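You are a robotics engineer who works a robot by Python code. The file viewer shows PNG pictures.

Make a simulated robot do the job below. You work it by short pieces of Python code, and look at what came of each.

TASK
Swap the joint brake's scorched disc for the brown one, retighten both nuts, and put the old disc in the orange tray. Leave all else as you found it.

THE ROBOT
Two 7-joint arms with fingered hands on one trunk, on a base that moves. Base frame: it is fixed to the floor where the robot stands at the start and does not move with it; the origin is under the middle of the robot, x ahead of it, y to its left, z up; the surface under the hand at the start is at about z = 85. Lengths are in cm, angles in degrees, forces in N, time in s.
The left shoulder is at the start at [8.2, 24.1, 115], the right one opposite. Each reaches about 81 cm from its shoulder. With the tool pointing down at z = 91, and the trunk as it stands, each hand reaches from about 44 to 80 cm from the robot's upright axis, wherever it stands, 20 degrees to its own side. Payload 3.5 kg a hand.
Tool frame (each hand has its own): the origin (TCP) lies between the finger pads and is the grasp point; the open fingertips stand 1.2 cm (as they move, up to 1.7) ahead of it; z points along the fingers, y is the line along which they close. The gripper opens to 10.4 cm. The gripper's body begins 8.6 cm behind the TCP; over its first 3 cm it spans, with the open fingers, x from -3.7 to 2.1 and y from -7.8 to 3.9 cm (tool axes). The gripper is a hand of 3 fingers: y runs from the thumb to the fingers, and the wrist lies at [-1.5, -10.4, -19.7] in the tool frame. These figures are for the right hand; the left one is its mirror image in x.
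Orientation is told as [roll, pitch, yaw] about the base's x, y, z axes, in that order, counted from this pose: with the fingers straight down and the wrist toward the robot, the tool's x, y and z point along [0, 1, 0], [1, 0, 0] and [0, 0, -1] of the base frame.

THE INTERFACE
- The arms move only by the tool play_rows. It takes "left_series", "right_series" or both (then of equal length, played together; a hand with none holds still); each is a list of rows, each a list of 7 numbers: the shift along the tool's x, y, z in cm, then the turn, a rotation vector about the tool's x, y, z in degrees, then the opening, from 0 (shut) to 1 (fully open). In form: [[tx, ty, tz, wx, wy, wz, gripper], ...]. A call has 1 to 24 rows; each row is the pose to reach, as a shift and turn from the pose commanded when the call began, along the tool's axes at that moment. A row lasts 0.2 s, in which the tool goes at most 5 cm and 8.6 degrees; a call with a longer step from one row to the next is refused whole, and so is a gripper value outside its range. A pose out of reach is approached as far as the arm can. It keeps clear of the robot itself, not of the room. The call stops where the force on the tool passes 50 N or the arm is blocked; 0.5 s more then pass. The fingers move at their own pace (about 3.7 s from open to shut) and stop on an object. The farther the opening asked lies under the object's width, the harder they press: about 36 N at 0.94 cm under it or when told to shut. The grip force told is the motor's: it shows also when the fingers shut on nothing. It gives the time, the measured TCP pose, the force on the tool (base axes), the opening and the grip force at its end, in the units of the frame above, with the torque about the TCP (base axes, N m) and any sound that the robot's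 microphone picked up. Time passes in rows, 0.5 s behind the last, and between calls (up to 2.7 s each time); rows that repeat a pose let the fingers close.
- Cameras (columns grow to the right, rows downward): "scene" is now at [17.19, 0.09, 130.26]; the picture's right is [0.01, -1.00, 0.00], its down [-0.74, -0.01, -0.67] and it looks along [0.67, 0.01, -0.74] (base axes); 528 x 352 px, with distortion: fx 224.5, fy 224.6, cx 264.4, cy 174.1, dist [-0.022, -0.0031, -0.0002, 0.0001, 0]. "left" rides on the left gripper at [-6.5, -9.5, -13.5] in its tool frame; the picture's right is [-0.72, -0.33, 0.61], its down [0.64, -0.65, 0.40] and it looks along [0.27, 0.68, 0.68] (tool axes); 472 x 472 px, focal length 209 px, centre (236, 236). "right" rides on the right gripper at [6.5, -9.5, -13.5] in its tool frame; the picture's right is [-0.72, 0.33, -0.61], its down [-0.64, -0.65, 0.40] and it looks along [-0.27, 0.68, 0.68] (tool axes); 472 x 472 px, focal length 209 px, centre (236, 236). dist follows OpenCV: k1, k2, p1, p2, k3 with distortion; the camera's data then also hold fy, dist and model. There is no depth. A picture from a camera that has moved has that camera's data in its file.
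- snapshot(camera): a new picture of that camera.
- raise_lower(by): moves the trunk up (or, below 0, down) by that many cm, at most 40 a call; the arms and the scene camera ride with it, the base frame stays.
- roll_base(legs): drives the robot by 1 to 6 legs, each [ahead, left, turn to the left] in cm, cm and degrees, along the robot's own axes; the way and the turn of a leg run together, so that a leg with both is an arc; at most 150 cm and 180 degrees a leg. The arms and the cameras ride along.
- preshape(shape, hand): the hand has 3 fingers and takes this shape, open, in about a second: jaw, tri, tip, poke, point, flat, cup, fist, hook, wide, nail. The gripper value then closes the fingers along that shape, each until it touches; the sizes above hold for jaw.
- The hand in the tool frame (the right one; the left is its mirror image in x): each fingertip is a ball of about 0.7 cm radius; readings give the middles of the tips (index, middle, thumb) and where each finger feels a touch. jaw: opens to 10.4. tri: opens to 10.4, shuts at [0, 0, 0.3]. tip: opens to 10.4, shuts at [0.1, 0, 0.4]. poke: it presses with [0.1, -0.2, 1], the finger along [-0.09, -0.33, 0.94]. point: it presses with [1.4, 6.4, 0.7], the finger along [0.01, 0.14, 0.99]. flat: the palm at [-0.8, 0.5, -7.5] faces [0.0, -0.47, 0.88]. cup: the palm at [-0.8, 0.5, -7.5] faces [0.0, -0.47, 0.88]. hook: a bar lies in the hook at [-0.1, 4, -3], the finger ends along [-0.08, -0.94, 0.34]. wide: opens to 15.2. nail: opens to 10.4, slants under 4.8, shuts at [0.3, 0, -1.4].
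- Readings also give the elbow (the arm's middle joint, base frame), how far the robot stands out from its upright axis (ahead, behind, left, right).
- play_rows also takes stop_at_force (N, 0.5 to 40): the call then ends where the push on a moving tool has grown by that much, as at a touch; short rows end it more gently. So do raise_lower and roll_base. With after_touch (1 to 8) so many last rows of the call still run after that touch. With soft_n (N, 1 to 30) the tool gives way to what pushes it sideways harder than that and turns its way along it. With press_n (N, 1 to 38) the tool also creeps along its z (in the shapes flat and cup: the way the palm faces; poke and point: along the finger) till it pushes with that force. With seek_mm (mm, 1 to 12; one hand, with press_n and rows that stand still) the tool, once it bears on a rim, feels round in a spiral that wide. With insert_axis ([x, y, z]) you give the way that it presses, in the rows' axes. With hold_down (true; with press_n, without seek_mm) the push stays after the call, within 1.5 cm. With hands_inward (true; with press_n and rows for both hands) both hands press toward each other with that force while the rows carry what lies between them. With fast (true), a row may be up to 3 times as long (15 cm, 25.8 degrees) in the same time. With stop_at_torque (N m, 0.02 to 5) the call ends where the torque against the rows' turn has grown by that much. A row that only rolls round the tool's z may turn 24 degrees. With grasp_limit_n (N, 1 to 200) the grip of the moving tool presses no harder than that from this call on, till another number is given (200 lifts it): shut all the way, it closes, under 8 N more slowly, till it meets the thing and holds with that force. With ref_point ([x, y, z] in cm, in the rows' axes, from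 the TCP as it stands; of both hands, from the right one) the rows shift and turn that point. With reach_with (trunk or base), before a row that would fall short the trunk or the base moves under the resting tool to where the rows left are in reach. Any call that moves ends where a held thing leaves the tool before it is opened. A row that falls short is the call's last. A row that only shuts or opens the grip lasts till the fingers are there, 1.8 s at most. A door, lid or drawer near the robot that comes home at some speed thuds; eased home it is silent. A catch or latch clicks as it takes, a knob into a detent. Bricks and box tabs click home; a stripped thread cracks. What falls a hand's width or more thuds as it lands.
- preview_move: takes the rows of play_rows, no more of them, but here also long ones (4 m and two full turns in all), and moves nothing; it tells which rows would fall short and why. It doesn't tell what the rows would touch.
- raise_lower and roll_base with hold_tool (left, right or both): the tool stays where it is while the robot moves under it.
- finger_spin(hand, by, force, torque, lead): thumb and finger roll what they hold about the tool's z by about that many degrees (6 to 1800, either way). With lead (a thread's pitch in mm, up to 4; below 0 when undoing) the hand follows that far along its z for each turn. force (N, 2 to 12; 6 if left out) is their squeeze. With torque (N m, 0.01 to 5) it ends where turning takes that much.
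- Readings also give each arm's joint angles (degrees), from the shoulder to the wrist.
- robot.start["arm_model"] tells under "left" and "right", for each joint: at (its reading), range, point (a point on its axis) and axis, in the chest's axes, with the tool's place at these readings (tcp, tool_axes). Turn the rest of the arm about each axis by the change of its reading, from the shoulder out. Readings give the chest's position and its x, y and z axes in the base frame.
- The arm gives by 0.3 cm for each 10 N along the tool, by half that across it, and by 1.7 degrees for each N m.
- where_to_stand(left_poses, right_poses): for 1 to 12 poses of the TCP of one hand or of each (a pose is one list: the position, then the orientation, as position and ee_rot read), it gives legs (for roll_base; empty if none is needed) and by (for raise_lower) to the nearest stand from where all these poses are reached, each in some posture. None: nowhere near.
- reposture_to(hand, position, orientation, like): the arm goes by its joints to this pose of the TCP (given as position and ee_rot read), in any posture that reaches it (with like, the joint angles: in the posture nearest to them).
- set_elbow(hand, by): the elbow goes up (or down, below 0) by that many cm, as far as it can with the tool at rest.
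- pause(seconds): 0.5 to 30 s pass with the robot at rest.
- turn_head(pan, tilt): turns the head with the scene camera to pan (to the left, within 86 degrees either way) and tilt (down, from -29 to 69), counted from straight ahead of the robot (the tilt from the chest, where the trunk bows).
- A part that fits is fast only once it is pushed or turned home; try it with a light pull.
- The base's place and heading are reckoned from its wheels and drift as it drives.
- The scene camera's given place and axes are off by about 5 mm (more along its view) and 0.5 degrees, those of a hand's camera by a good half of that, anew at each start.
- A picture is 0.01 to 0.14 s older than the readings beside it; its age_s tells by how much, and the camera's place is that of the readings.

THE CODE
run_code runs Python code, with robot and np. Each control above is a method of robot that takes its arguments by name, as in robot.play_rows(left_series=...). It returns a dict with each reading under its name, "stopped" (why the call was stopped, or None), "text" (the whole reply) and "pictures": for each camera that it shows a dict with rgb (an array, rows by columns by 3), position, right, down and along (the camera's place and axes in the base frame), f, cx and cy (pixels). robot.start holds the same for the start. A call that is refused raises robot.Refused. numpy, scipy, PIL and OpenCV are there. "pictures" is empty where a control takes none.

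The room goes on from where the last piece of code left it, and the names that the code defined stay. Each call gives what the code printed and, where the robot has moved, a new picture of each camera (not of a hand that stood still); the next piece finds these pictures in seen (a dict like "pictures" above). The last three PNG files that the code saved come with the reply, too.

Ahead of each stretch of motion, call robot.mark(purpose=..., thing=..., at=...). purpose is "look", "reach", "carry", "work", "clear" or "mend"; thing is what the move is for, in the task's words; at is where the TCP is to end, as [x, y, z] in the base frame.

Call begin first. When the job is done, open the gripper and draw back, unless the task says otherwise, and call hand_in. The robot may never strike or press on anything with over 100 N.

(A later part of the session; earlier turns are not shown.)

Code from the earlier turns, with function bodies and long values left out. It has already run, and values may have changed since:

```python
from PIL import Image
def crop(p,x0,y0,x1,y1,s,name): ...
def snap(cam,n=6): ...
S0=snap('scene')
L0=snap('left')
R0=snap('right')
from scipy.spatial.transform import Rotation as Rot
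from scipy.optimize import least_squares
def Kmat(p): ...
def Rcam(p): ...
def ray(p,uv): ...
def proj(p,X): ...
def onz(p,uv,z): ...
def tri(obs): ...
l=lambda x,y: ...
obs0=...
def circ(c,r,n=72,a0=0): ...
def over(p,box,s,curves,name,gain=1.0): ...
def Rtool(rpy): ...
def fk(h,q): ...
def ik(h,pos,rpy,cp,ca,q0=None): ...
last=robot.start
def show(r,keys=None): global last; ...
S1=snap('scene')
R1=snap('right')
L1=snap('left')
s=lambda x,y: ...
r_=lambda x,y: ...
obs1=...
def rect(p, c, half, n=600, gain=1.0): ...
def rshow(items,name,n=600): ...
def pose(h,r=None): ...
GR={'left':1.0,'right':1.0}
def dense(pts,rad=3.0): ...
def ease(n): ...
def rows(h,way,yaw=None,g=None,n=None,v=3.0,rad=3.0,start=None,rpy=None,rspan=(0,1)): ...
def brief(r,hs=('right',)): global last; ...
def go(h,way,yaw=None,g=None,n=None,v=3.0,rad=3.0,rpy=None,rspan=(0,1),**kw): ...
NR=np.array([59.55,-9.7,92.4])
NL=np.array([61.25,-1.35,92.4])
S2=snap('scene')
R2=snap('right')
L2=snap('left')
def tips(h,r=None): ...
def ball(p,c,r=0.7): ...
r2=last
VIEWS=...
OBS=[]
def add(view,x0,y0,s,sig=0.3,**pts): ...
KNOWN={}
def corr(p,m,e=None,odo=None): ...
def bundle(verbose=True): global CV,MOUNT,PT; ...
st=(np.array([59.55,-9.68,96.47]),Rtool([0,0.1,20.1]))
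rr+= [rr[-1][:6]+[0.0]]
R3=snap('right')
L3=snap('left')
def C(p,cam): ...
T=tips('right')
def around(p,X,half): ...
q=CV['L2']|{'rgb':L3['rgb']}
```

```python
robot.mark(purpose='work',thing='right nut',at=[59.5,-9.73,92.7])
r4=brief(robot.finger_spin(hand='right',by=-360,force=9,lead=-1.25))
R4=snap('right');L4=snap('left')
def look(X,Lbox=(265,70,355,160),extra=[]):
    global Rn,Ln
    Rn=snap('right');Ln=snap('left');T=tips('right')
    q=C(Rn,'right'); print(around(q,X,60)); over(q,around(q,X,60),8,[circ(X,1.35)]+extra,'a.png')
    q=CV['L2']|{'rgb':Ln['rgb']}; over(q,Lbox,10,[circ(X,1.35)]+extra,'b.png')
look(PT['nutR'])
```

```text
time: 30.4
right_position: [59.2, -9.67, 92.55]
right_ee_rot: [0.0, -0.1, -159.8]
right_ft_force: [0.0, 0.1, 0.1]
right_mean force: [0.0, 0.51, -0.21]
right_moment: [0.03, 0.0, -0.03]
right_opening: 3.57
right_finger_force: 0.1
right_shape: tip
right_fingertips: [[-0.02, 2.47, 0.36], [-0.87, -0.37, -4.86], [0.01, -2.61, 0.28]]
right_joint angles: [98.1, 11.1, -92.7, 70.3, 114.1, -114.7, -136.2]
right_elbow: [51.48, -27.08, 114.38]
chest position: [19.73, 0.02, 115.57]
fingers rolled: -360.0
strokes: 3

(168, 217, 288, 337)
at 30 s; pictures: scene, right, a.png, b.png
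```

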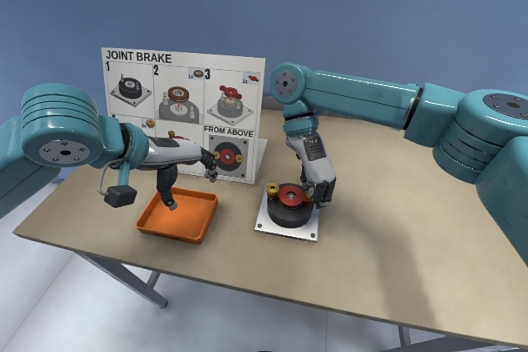

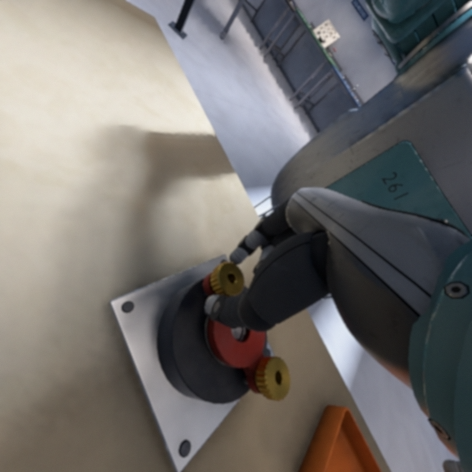

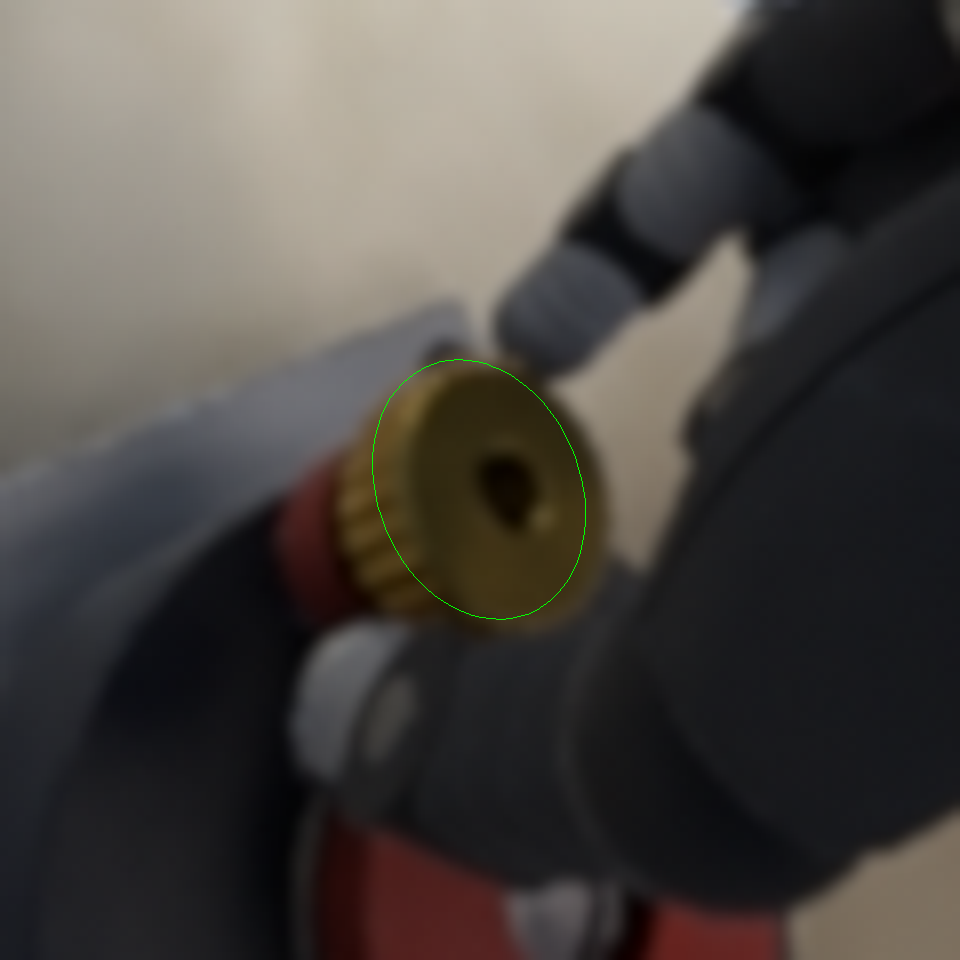

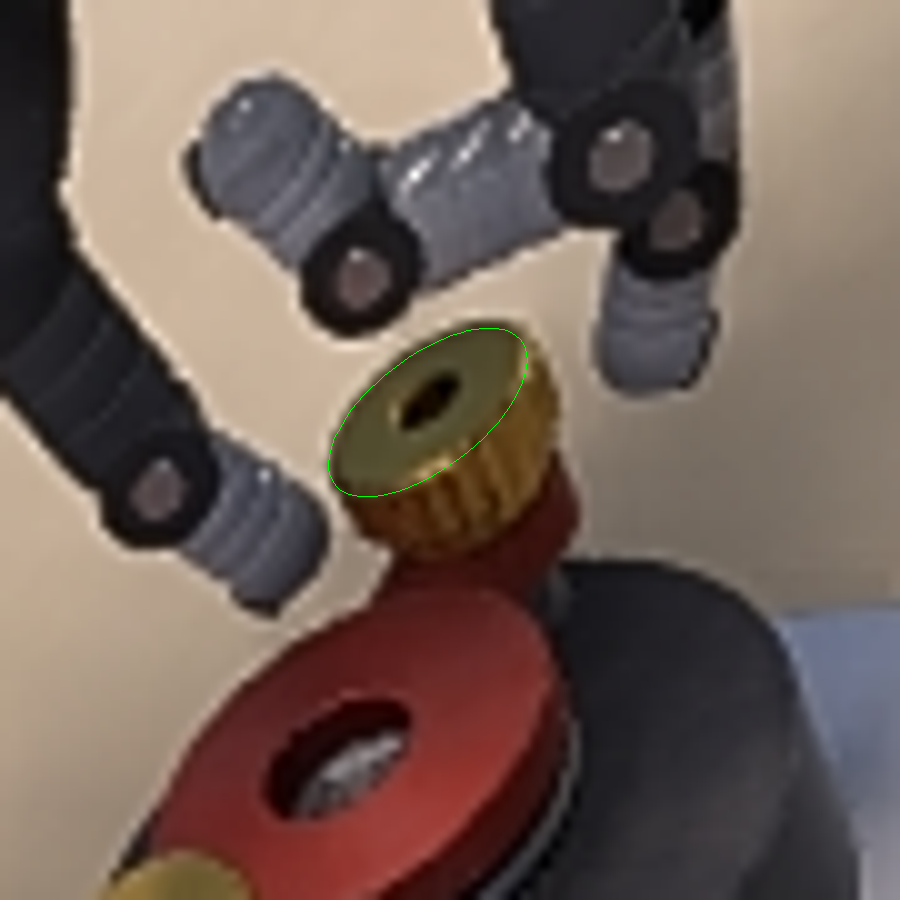

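```python
def side(items,name):
    ims=[np.array(Image.fromarray(p['rgb'] if isinstance(p,dict) else p).crop(b).resize((int((b[2]-b[0])*s),int((b[3]-b[1])*s)),Image.BICUBIC)) for p,b,s in items]
    H=max(i.shape[0] for i in ims); ims=[np.pad(i,((0,H-i.shape[0]),(0,0),(0,0))) for i in ims]
    Image.fromarray(np.hstack(ims)).save(name)
side([(L2,(290,95,330,135),20),(L4,(290,95,330,135),20)],'a.png')
print(proj(CV['L2'],[PT['nutR'],PT['nutR']+[0,0,1]]))
crop(R3,70,165,270,375,6,'b.png')
over(R4,(105,255,305,465),6,[],'c.png',gain=1.5)
```

```text
[[307.48537473 111.27230296]
 [304.56727525 105.09145655]]
at 30 s; pictures: a.png, b.png, c.png
```

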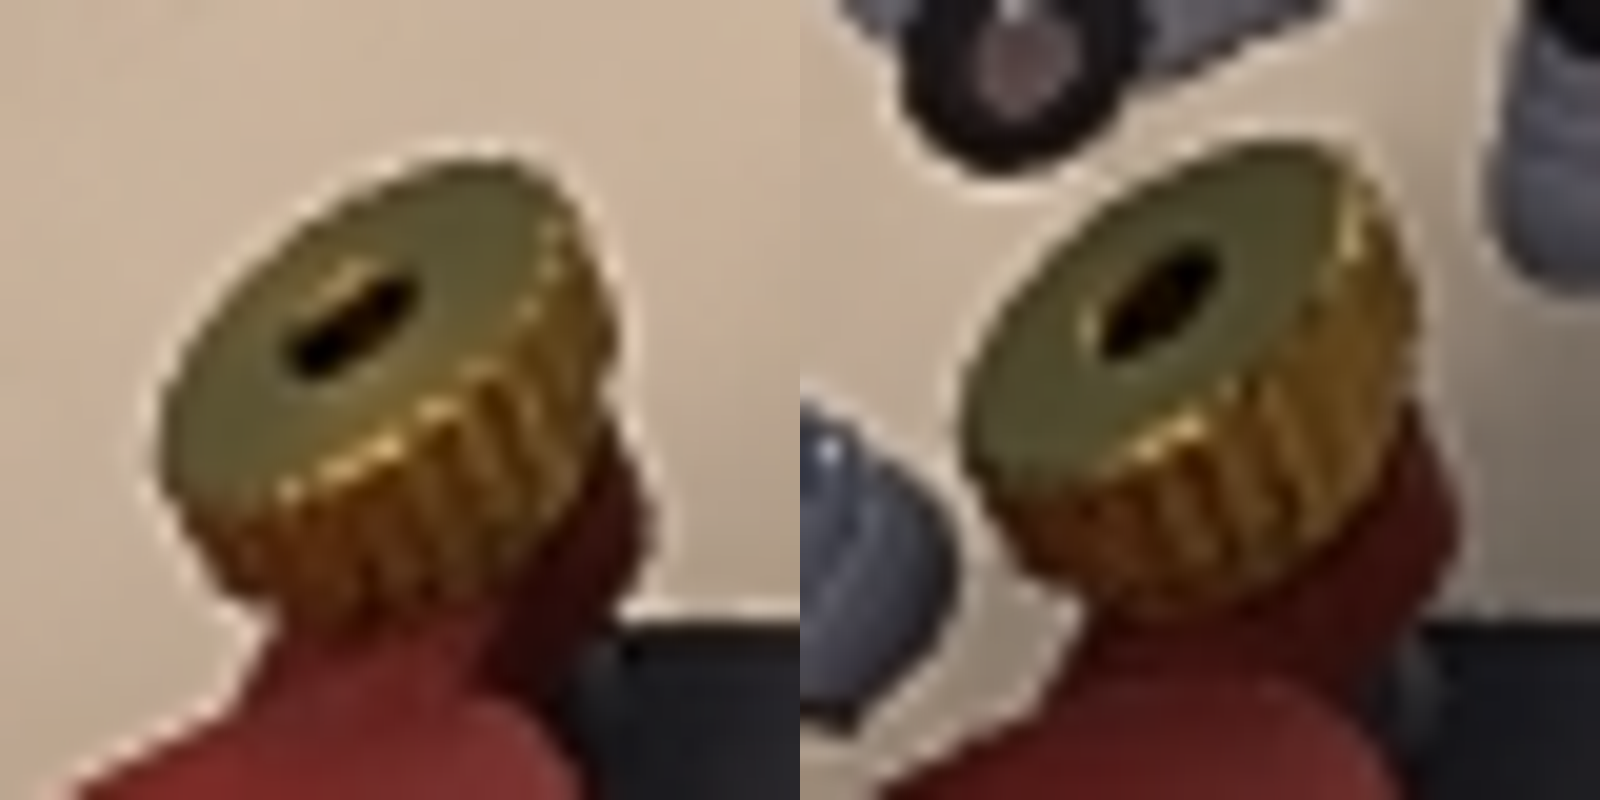

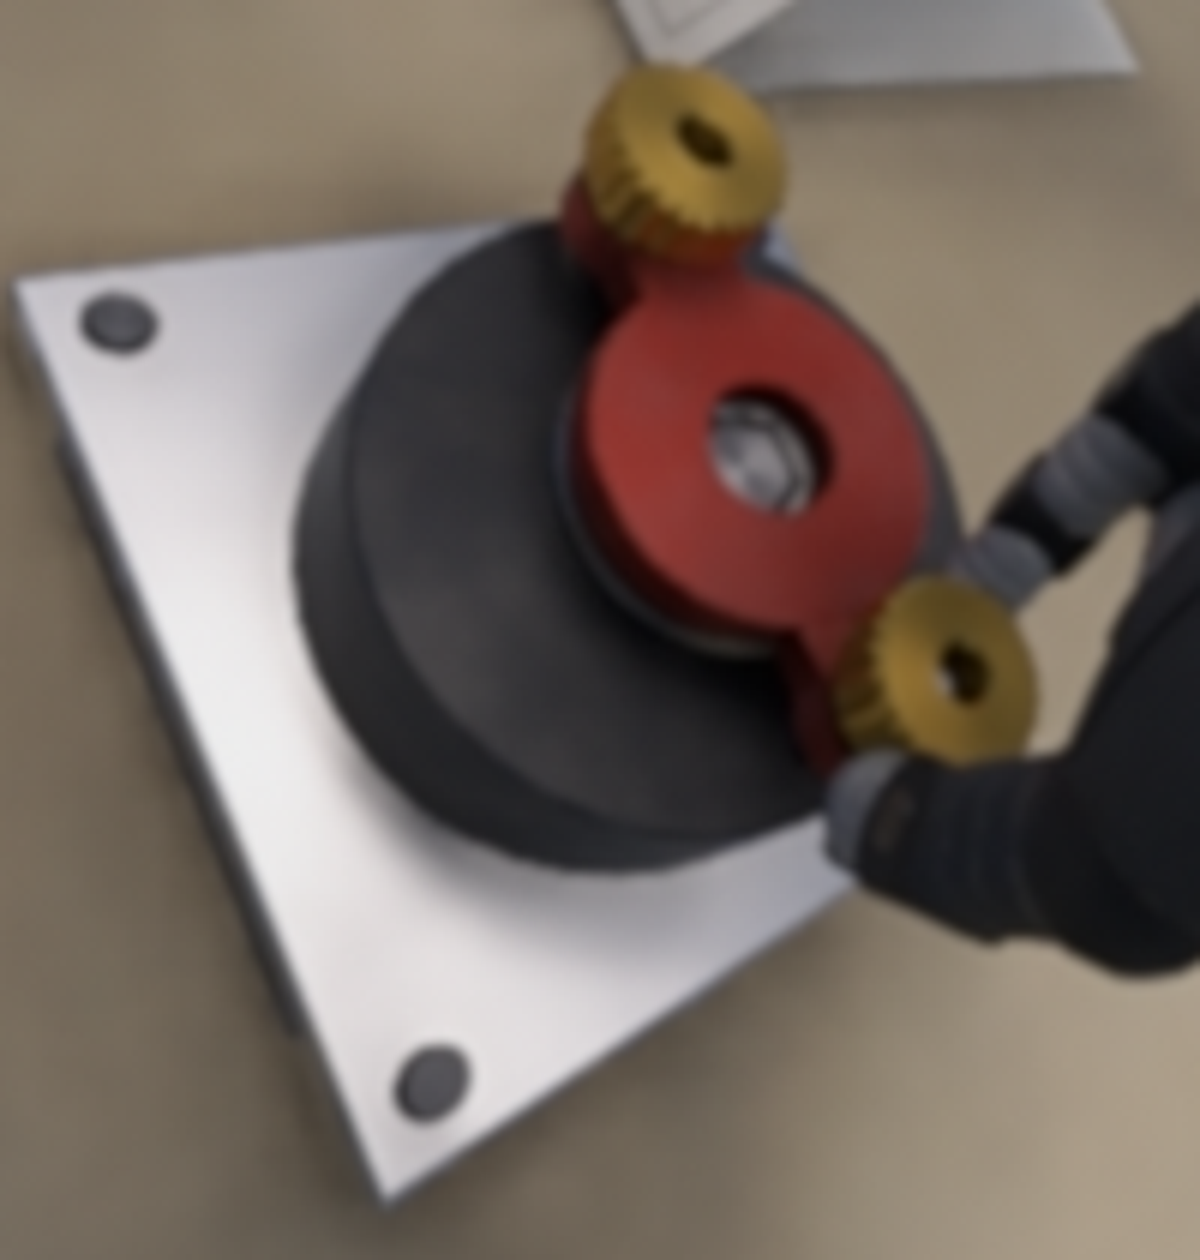

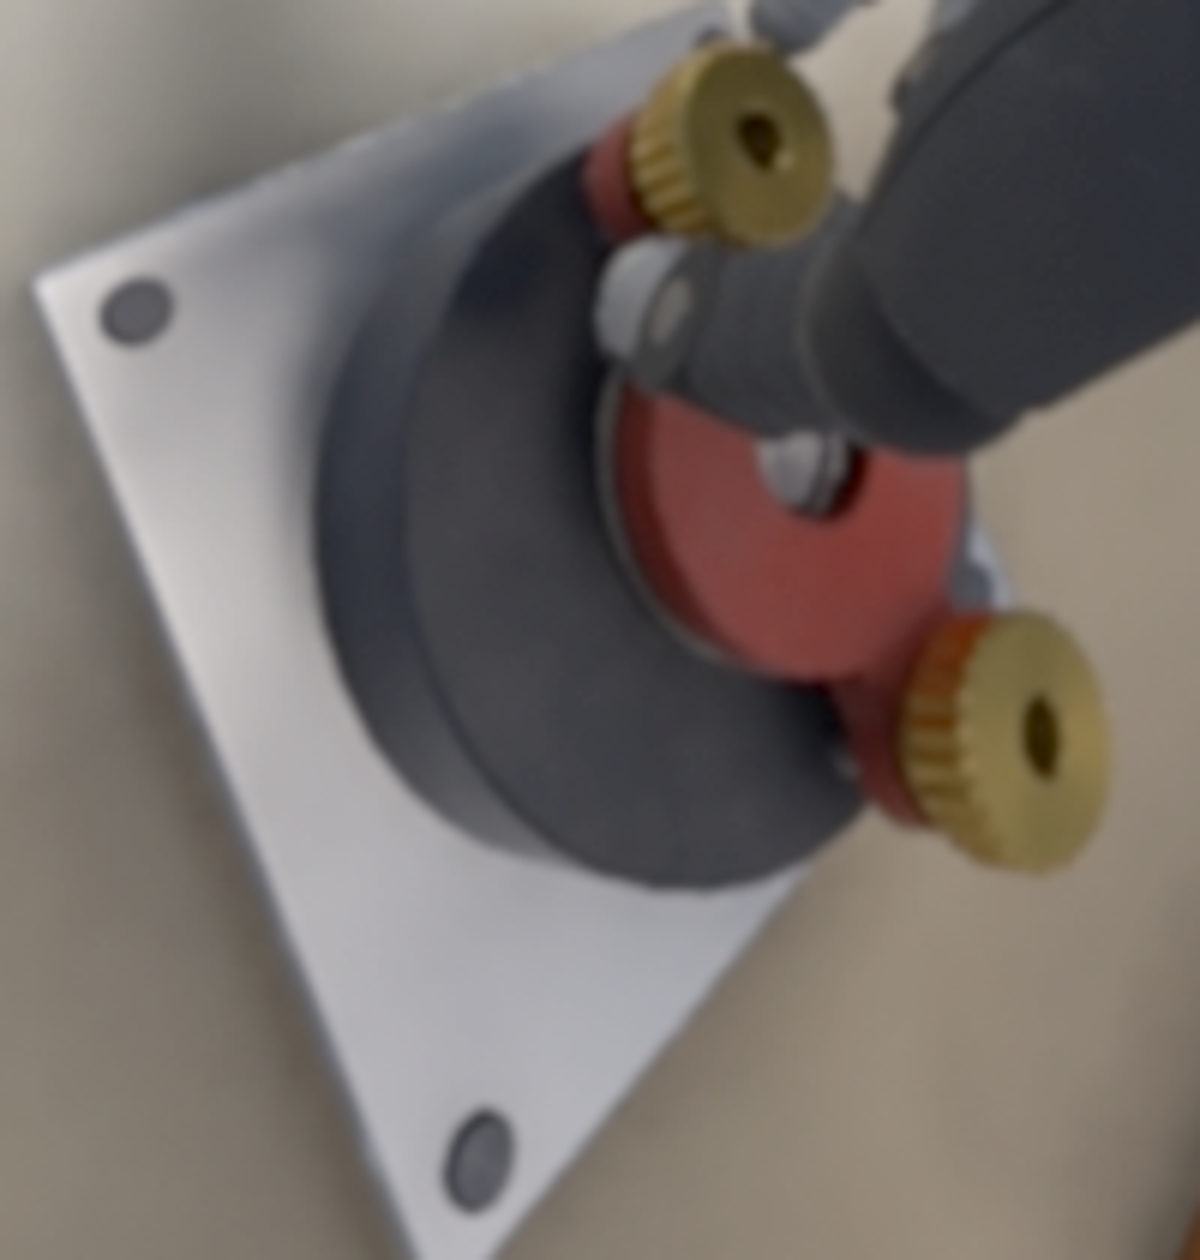

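```python
VIEWS['R3']=(R3,'right',0);VIEWS['R4']=(R4,'right',0)
add('R3',70,165,6,nutL=(706,140),nutR=(964,672),plate=(771,449),hNL=(119,323),hNR=(433,1083))
add('R4',105,255,6,nutL=(1042,738),hFR=(137,312),hFL=(480,1161))
bundle()
robot.mark(purpose='work',thing='right nut',at=[59.4,-9.7,93.2])
r5=brief(robot.finger_spin(hand='right',by=-1800,force=9,lead=-1.4))
look(PT['nutR'])
```

```text
cost 18.48655907179027 90 odo [-0.06 -0.02 -0.1 ]
scene [-0.03  0.08 -0.33 -0.05 -0.06 -0.15]
right [-0.08 -0.01 -0.01 -0.02  0.02 -0.01]
left [ 0.1   0.03 -0.33 -0.01  0.02 -0.05]
cNL [54.72  2.54 85.56] [0.06 0.06 0.19]
cNR [ 51.88 -11.14  85.63] [0.1  0.06 0.25]
disc [ 82.79 -12.46  85.62] [0.15 0.09 0.22]
hFL [67.1  -0.94 85.84] [0.05 0.05 0.18]
hFR [ 64.79 -12.53  85.84] [0.05 0.05 0.18]
hNL [55.51  1.37 85.84] [0.05 0.05 0.18]
hNR [ 53.2  -10.23  85.84] [0.04 0.05 0.18]
nutL [61.   -1.45 92.62] [0.05 0.05 0.17]
nutR [59.33 -9.7  92.61] [0.04 0.04 0.17]
plate [60.15 -5.6  90.92] [0.05 0.04 0.18]
time: 96.8
right_position: [59.4, -9.64, 93.0]
right_ee_rot: [-0.9, -0.2, -139.7]
right_ft_force: [-0.4, 0.0, 0.0]
right_mean force: [0.11, 0.05, 0.0]
right_moment: [0.02, 0.01, -0.01]
right_opening: 3.17
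right_finger_force: 0.0
right_shape: tip
right_fingertips: [[0.06, 2.47, 0.45], [-0.77, -0.32, -4.8], [0.02, -2.51, 0.25]]
right_joint angles: [103.5, 7.8, -100.9, 72.4, 112.9, -114.9, -154.4]
right_elbow: [52.26, -25.38, 116.59]
chest position: [19.7, 0.0, 115.47]
fingers rolled: -920.0
strokes: 6

(168, 217, 288, 337)
at 97 s; pictures: scene, right, a.png, b.png
```

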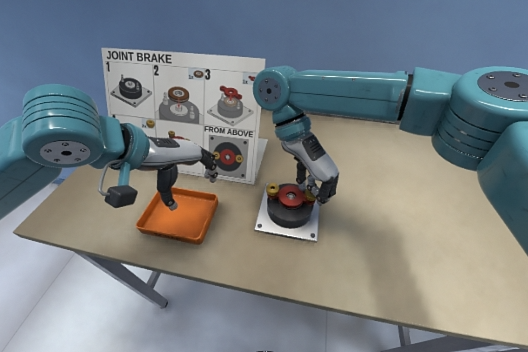

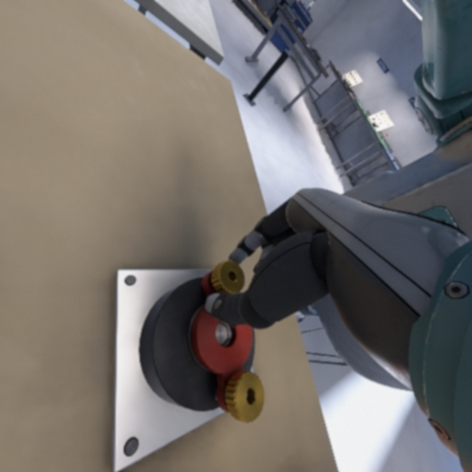

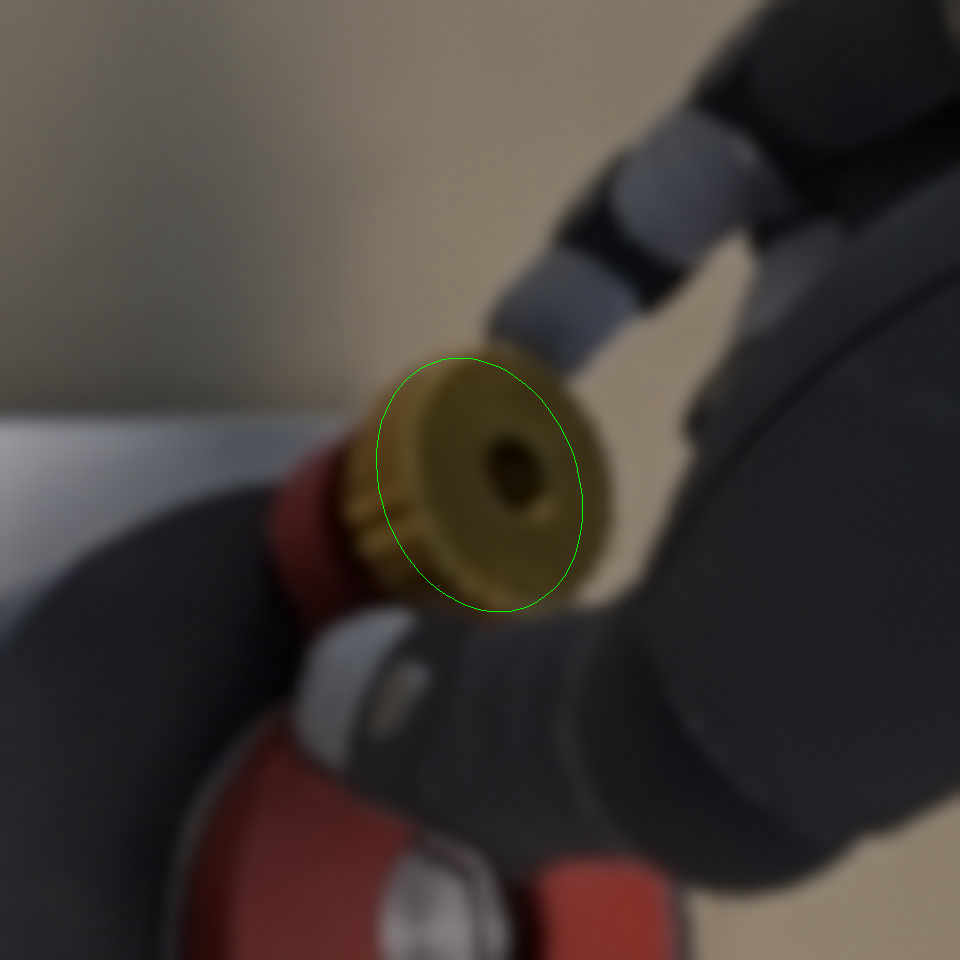

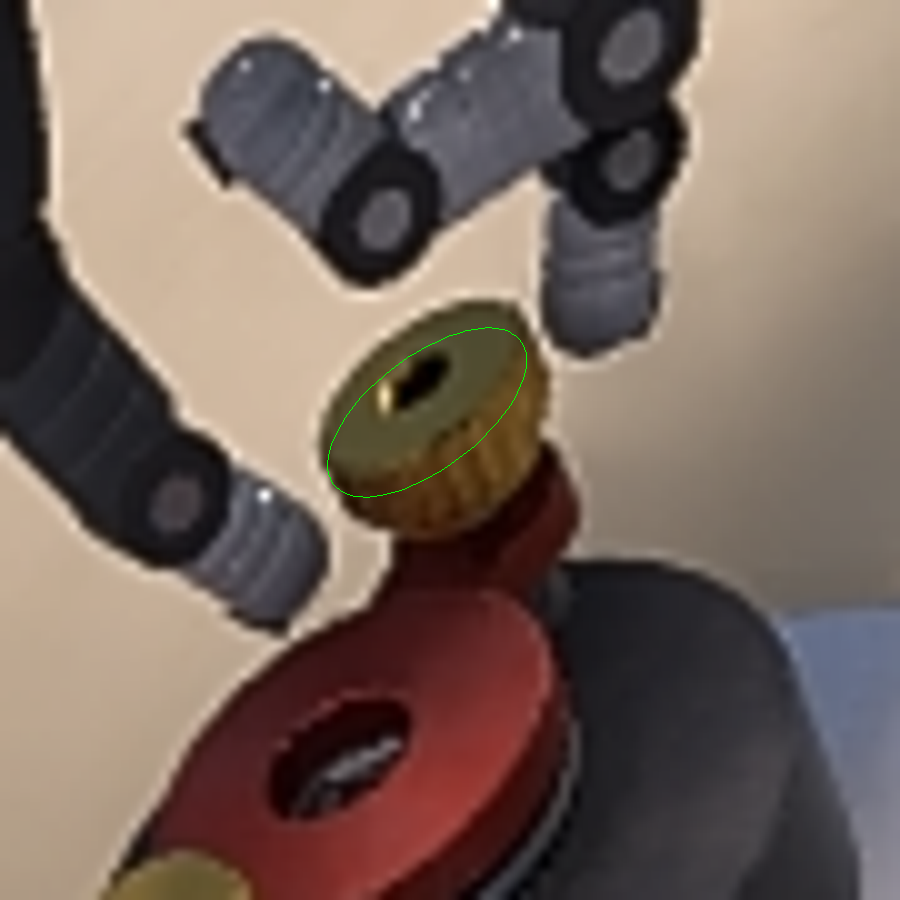

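```python
print(r5['stopped'], [k for k in r5 if k not in robot.start])
r6=brief(robot.finger_spin(hand='right',by=-1800,force=9,lead=-1.25))
print(r6['stopped'])
look(PT['nutR'])
```

```text
None ['left_mean force', 'right_mean force', 'fingers rolled', 'strokes']
time: 129.9
right_position: [59.31, -9.69, 93.41]
right_ee_rot: [-1.2, -0.4, -139.3]
right_ft_force: [0.2, 0.2, -0.4]
right_moment: [0.0, 0.0, -0.01]
right_opening: 2.49
right_finger_force: 9.0
right_shape: tip
right_fingertips: [[0.01, 1.89, 0.45], [-0.89, -0.3, -5.86], [0.08, -1.91, 0.35]]
right_touch: [[0.01, 1.54, 0.38], -, [0.07, -1.45, 0.31]]
right_joint angles: [106.2, 7.2, -104.5, 72.3, 116.0, -113.2, -156.1]
right_elbow: [51.75, -24.95, 117.75]
chest position: [19.69, -0.01, 115.51]
fingers rolled: -300.0
strokes: 4
stopped: it has come off its thread and is still held

it has come off its thread and is still held
(166, 219, 286, 339)
at 130 s; pictures: scene, right, a.png, b.png
```

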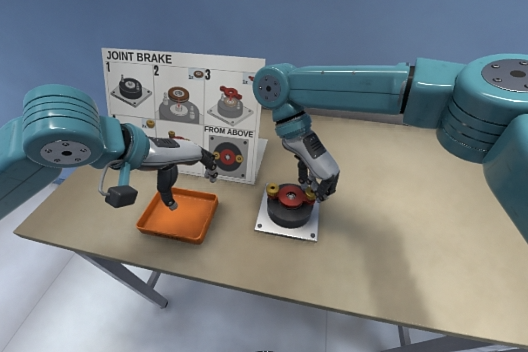

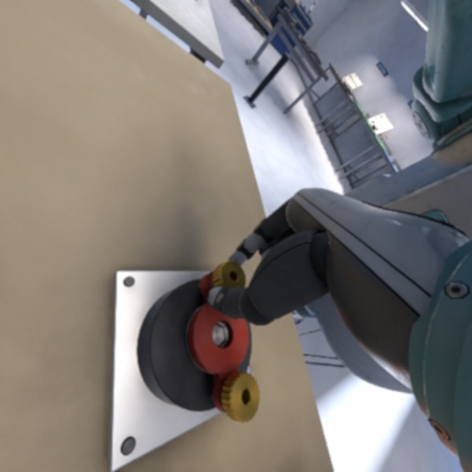

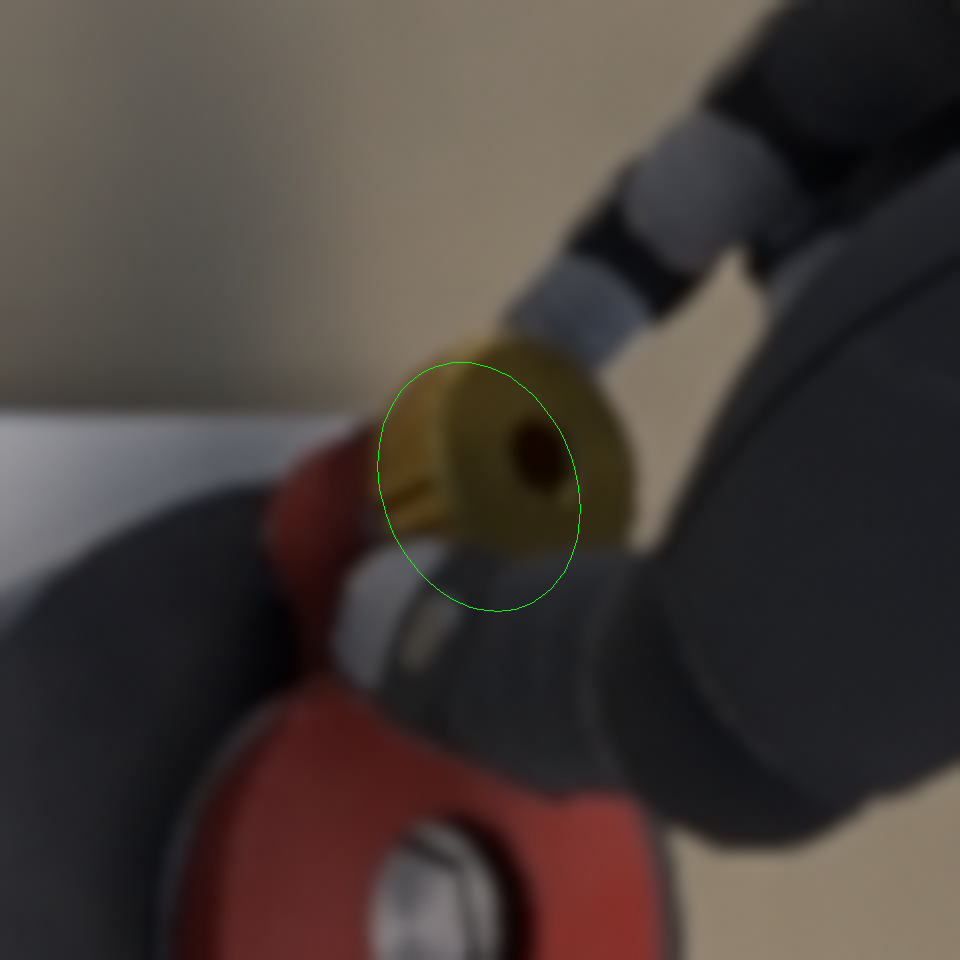

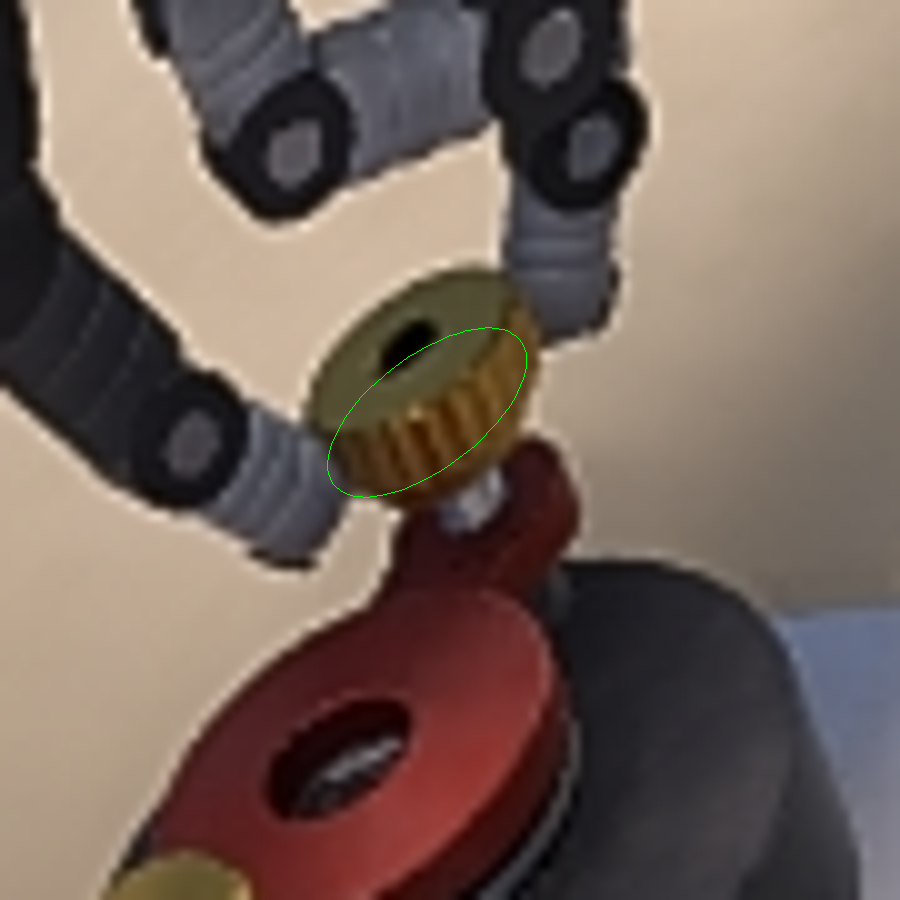

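```python
R6,L6=Rn,Ln
robot.mark(purpose='carry',thing='right nut',at=[58.5,-25.5,86.4])
p,_=pose('right')
rr=rows('right',[[p[0],p[1],96.8],[58.5,-22,94.5],[58.5,-25.5,88]],100,0.0,n=23,rad=3,rspan=(0.1,1))
print(robot.preview_move(right_series=rr)['text'])
r7=brief(robot.play_rows(right_series=rr,grasp_limit_n=9))
R7=snap('right');L7=snap('left')
side([(R7,(170,215,290,335),7),(L7,(265,100,335,195),10)],'a.png')
```

```text
every row is in reach
right fingertips at the last pose, as now bent (base frame): [[58.3, -23.6, 87.7], [59.5, -25.6, 94.0], [58.8, -27.4, 87.8]]
time: 132.4
right_position: [58.88, -17.24, 95.41]
right_ee_rot: [-0.7, -0.4, 172.4]
right_ft_force: [0.1, 0.0, 0.0]
right_moment: [0.0, 0.0, -0.03]
right_opening: 1.28
right_finger_force: 0.0
right_shape: tip
right_fingertips: [[0.12, 1.26, 0.41], [-0.95, -0.4, -4.72], [0.01, -1.28, 0.24]]
right_joint angles: [110.1, 28.4, -107.2, 79.1, 132.6, -100.8, -124.2]
right_elbow: [49.25, -35.81, 119.39]
right joints allow a turn about the tool's z of: [110.0, -70.0]
chest position: [19.68, -0.04, 115.49]
heard: thud
stopped in row 11 (right hand): the held thing left the tool; the commanded pose is now the measured one
at 133 s; pictures: scene, right, a.png
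```

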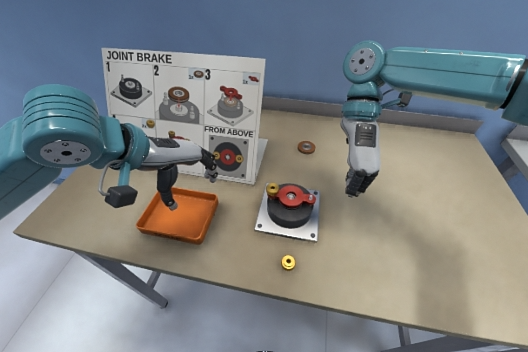

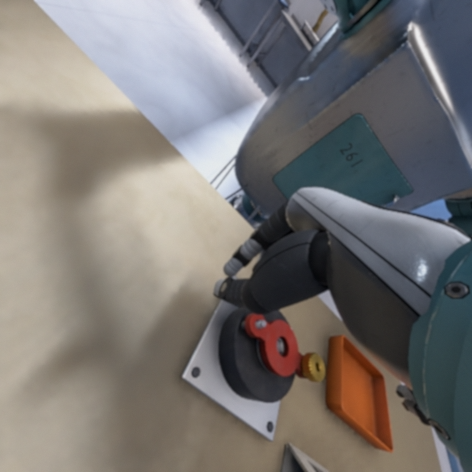

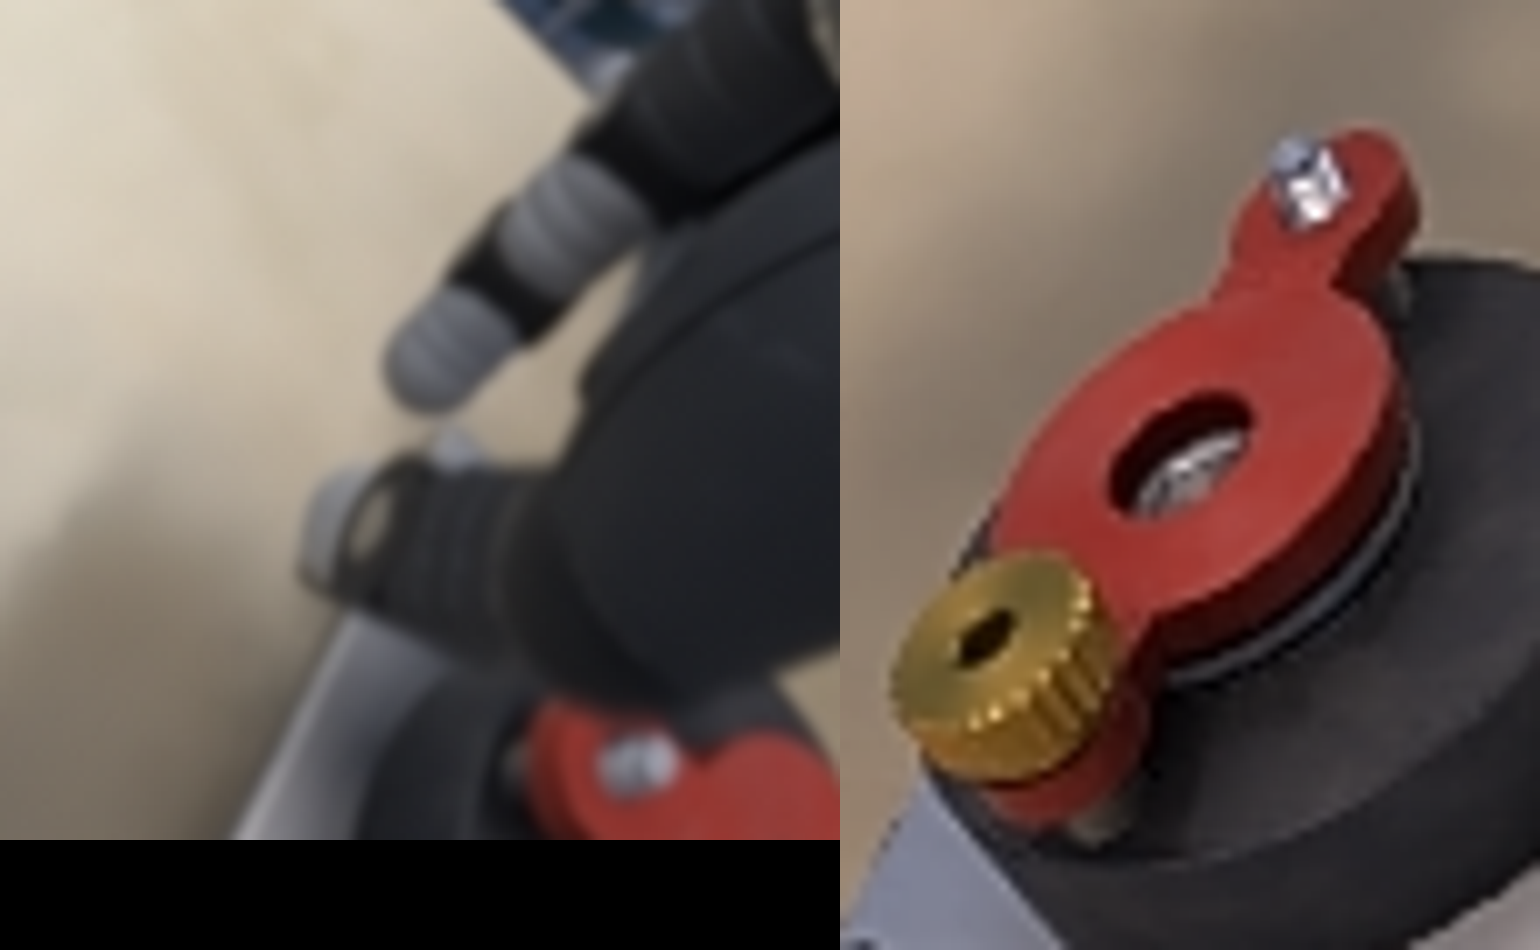

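```python
S7=snap('scene',10);L7=snap('left',12)
side([(S7,(273,247,303,277),25),(L7,(340,90,472,260),5)],'a.png')
Image.fromarray(L7['rgb']).save('b.png')
print(onz(C(S7,'scene'),(288.5,262),86))
```

```text
[47.34897853 -4.53966588 86.        ]
at 133 s; pictures: a.png, b.png
```

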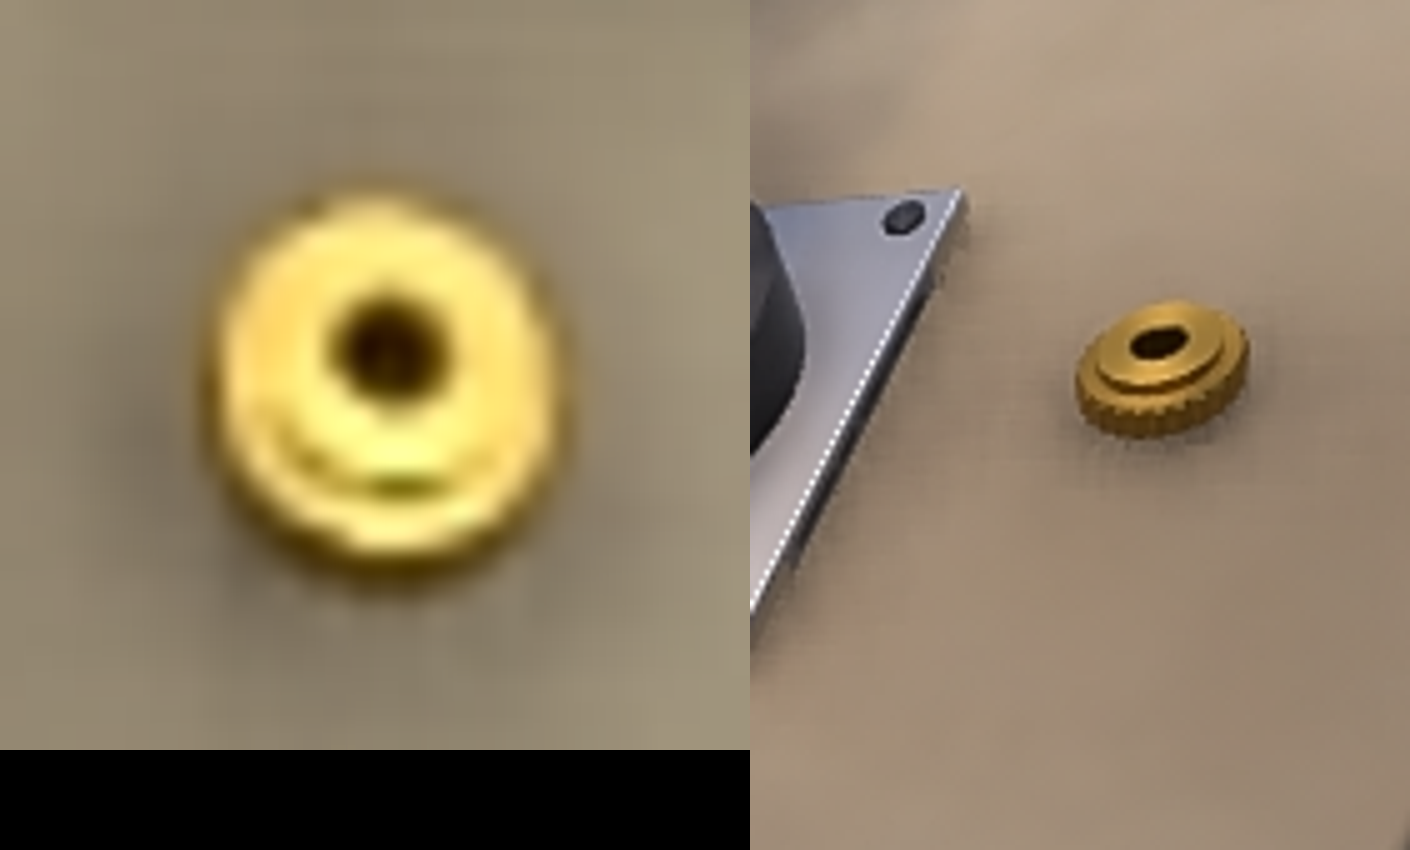

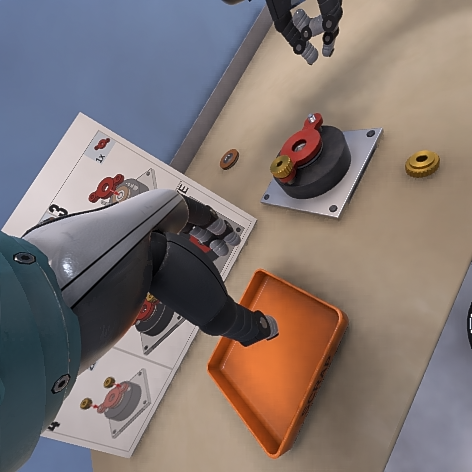

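```python
NL=PT['nutL'].copy();NR=PT['nutR'].copy()
rr=rows('right',[[NL[0],NL[1],95.5]],5,0.42,n=18)
pv=robot.preview_move(right_series=rr)['text'];print(pv)
assert pv.startswith('every')
robot.mark(purpose='reach',thing='left nut',at=[61.0,-1.45,95.5])
brief(robot.preshape(shape='tri',hand='right'))
try: r8=robot.play_rows(right_series=rr)
except robot.Refused as e:
    print('refused',e); r8=robot.play_rows(right_series=rr,fast=True)
brief(r8)
look(NL,(235,115,325,205)); R8=Rn
```

```text
every row is in reach
right fingertips at the last pose, as now bent (base frame): [[62.0, -1.3, 95.1], [60.7, -2.4, 100.2], [60.0, -1.5, 95.2]]
time: 133.6
right_position: [58.89, -17.2, 95.41]
right_ee_rot: [-0.7, -0.4, 172.5]
right_ft_force: [-0.1, -0.9, 0.0]
right_moment: [-0.04, -0.02, 0.01]
right_opening: 9.67
right_finger_force: 0.1
right_shape: tri
right_fingertips: [[0.78, 5.68, 0.46], [-0.94, 5.57, 0.49], [-0.06, -5.68, 0.24]]
right_joint angles: [110.1, 28.4, -107.2, 79.1, 132.6, -100.8, -124.2]
right_elbow: [49.25, -35.81, 119.39]
chest position: [19.69, -0.01, 115.49]

refused row 4 steps farther than a row can; nothing moved
time: 137.9
right_position: [60.94, -1.45, 95.45]
right_ee_rot: [0.0, 0.0, 5.2]
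right_ft_force: [0.2, 0.8, 0.0]
right_moment: [-0.01, 0.03, 0.02]
right_opening: 4.37
right_finger_force: 0.1
right_shape: tri
right_fingertips: [[0.89, 2.96, 0.37], [-0.8, 2.94, 0.39], [-0.01, -2.92, 0.27]]
right_joint angles: [129.6, 12.4, -120.0, 116.7, 66.7, -62.9, 107.5]
right_elbow: [48.38, -27.88, 129.1]
right joints allow a turn about the tool's z of: [130.0, -50.0]
chest position: [19.69, -0.01, 115.49]

(153, 224, 273, 344)
at 138 s; pictures: scene, right, a.png, b.png
```

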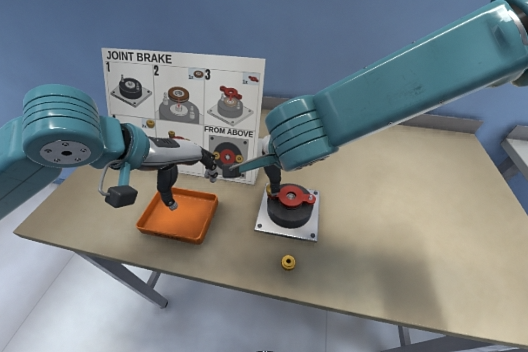

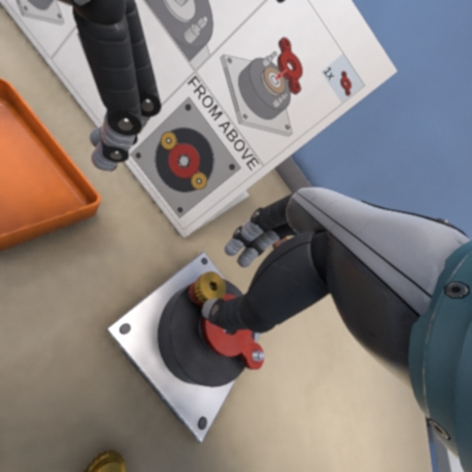

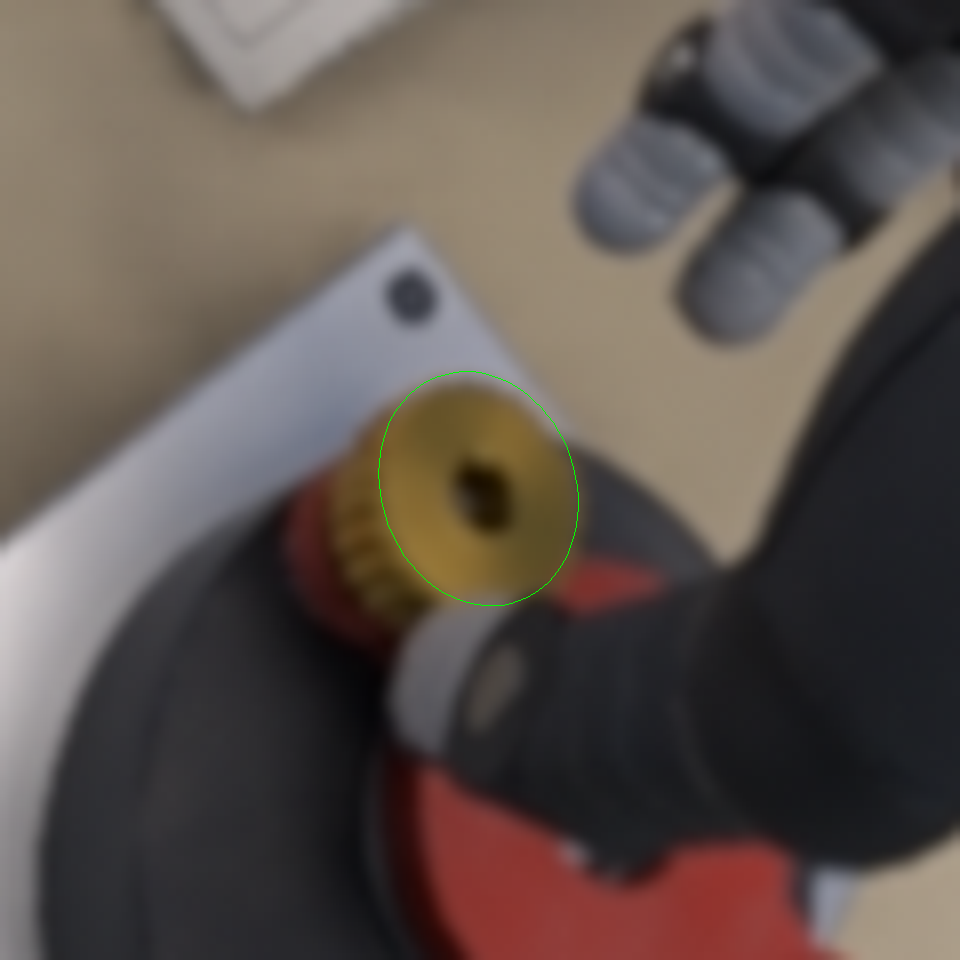

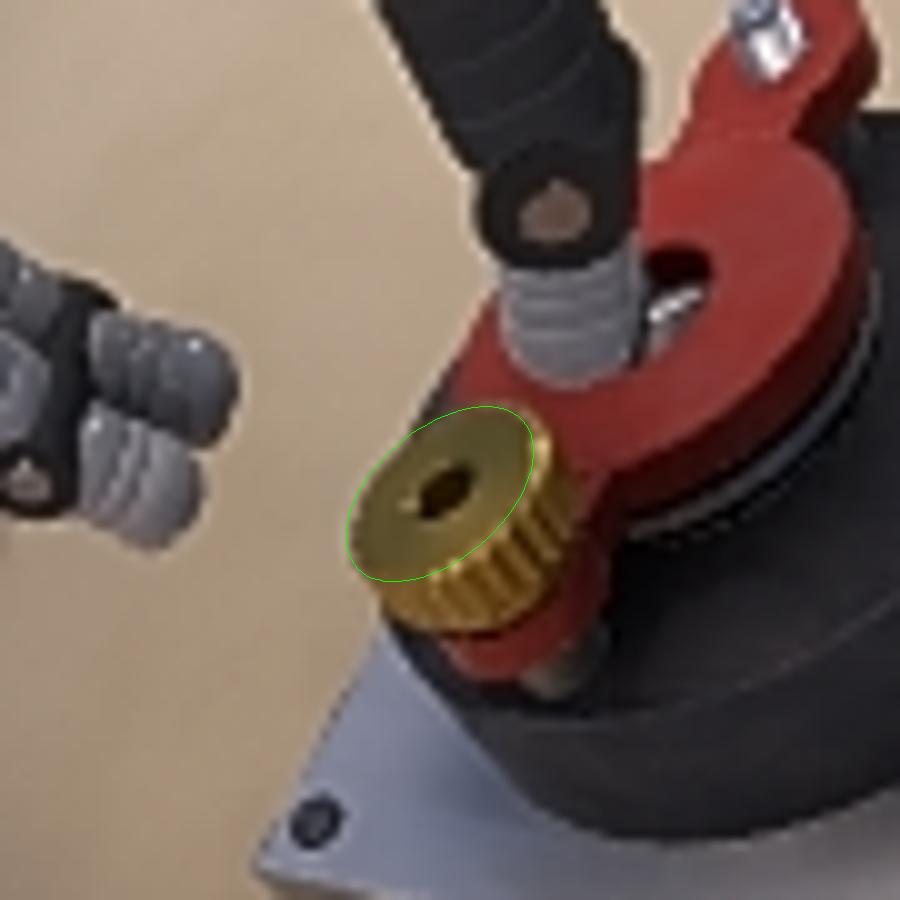

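```python
robot.mark(purpose='reach',thing='left nut',at=[60.9,-1.48,92.5])
brief(robot.set_elbow(hand='right',by=-20))
rr=rows('right',[[60.9,-1.49,92.5]],5,0.36,n=3)
rr+= [rr[-1][:6]+[0.0]]; GR['right']=0
r9=brief(robot.play_rows(right_series=rr,grasp_limit_n=12))
look(NL,(235,115,325,205)); R9=Rn;L9=Ln
```

```text
time: 139.6
right_position: [61.01, -1.3, 95.56]
right_ee_rot: [0.2, -0.1, 5.2]
right_ft_force: [0.5, -0.9, -0.3]
right_moment: [0.02, -0.03, 0.02]
right_opening: 4.37
right_finger_force: 0.0
right_shape: tri
right_fingertips: [[0.89, 2.96, 0.37], [-0.8, 2.94, 0.39], [-0.01, -2.92, 0.27]]
right_joint angles: [85.9, 18.7, -76.0, 116.7, 44.2, -101.2, 81.5]
right_elbow: [50.84, -30.96, 108.7]
chest position: [19.68, -0.01, 115.44]

time: 141.8
right_position: [60.74, -1.61, 92.44]
right_ee_rot: [-0.4, 0.0, 4.7]
right_ft_force: [2.8, -0.4, 0.2]
right_moment: [0.02, 0.0, 0.0]
right_opening: 2.17
right_finger_force: 12.0
right_shape: tri
right_fingertips: [[0.96, 1.82, 0.4], [-0.95, 1.69, 0.48], [0.02, -1.81, 0.27]]
right_touch: [[0.81, 1.41, 0.38], [-0.69, 1.28, 0.43], [-0.03, -1.28, 0.28]]
right_joint angles: [82.8, 19.3, -79.1, 116.7, 40.0, -99.4, 82.6]
right_elbow: [49.74, -31.11, 107.19]
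right joints allow a turn about the tool's z of: [100.0, -230.0]
chest position: [19.74, 0.0, 115.43]

(172, 212, 292, 332)
at 142 s; pictures: scene, right, a.png, b.png
```

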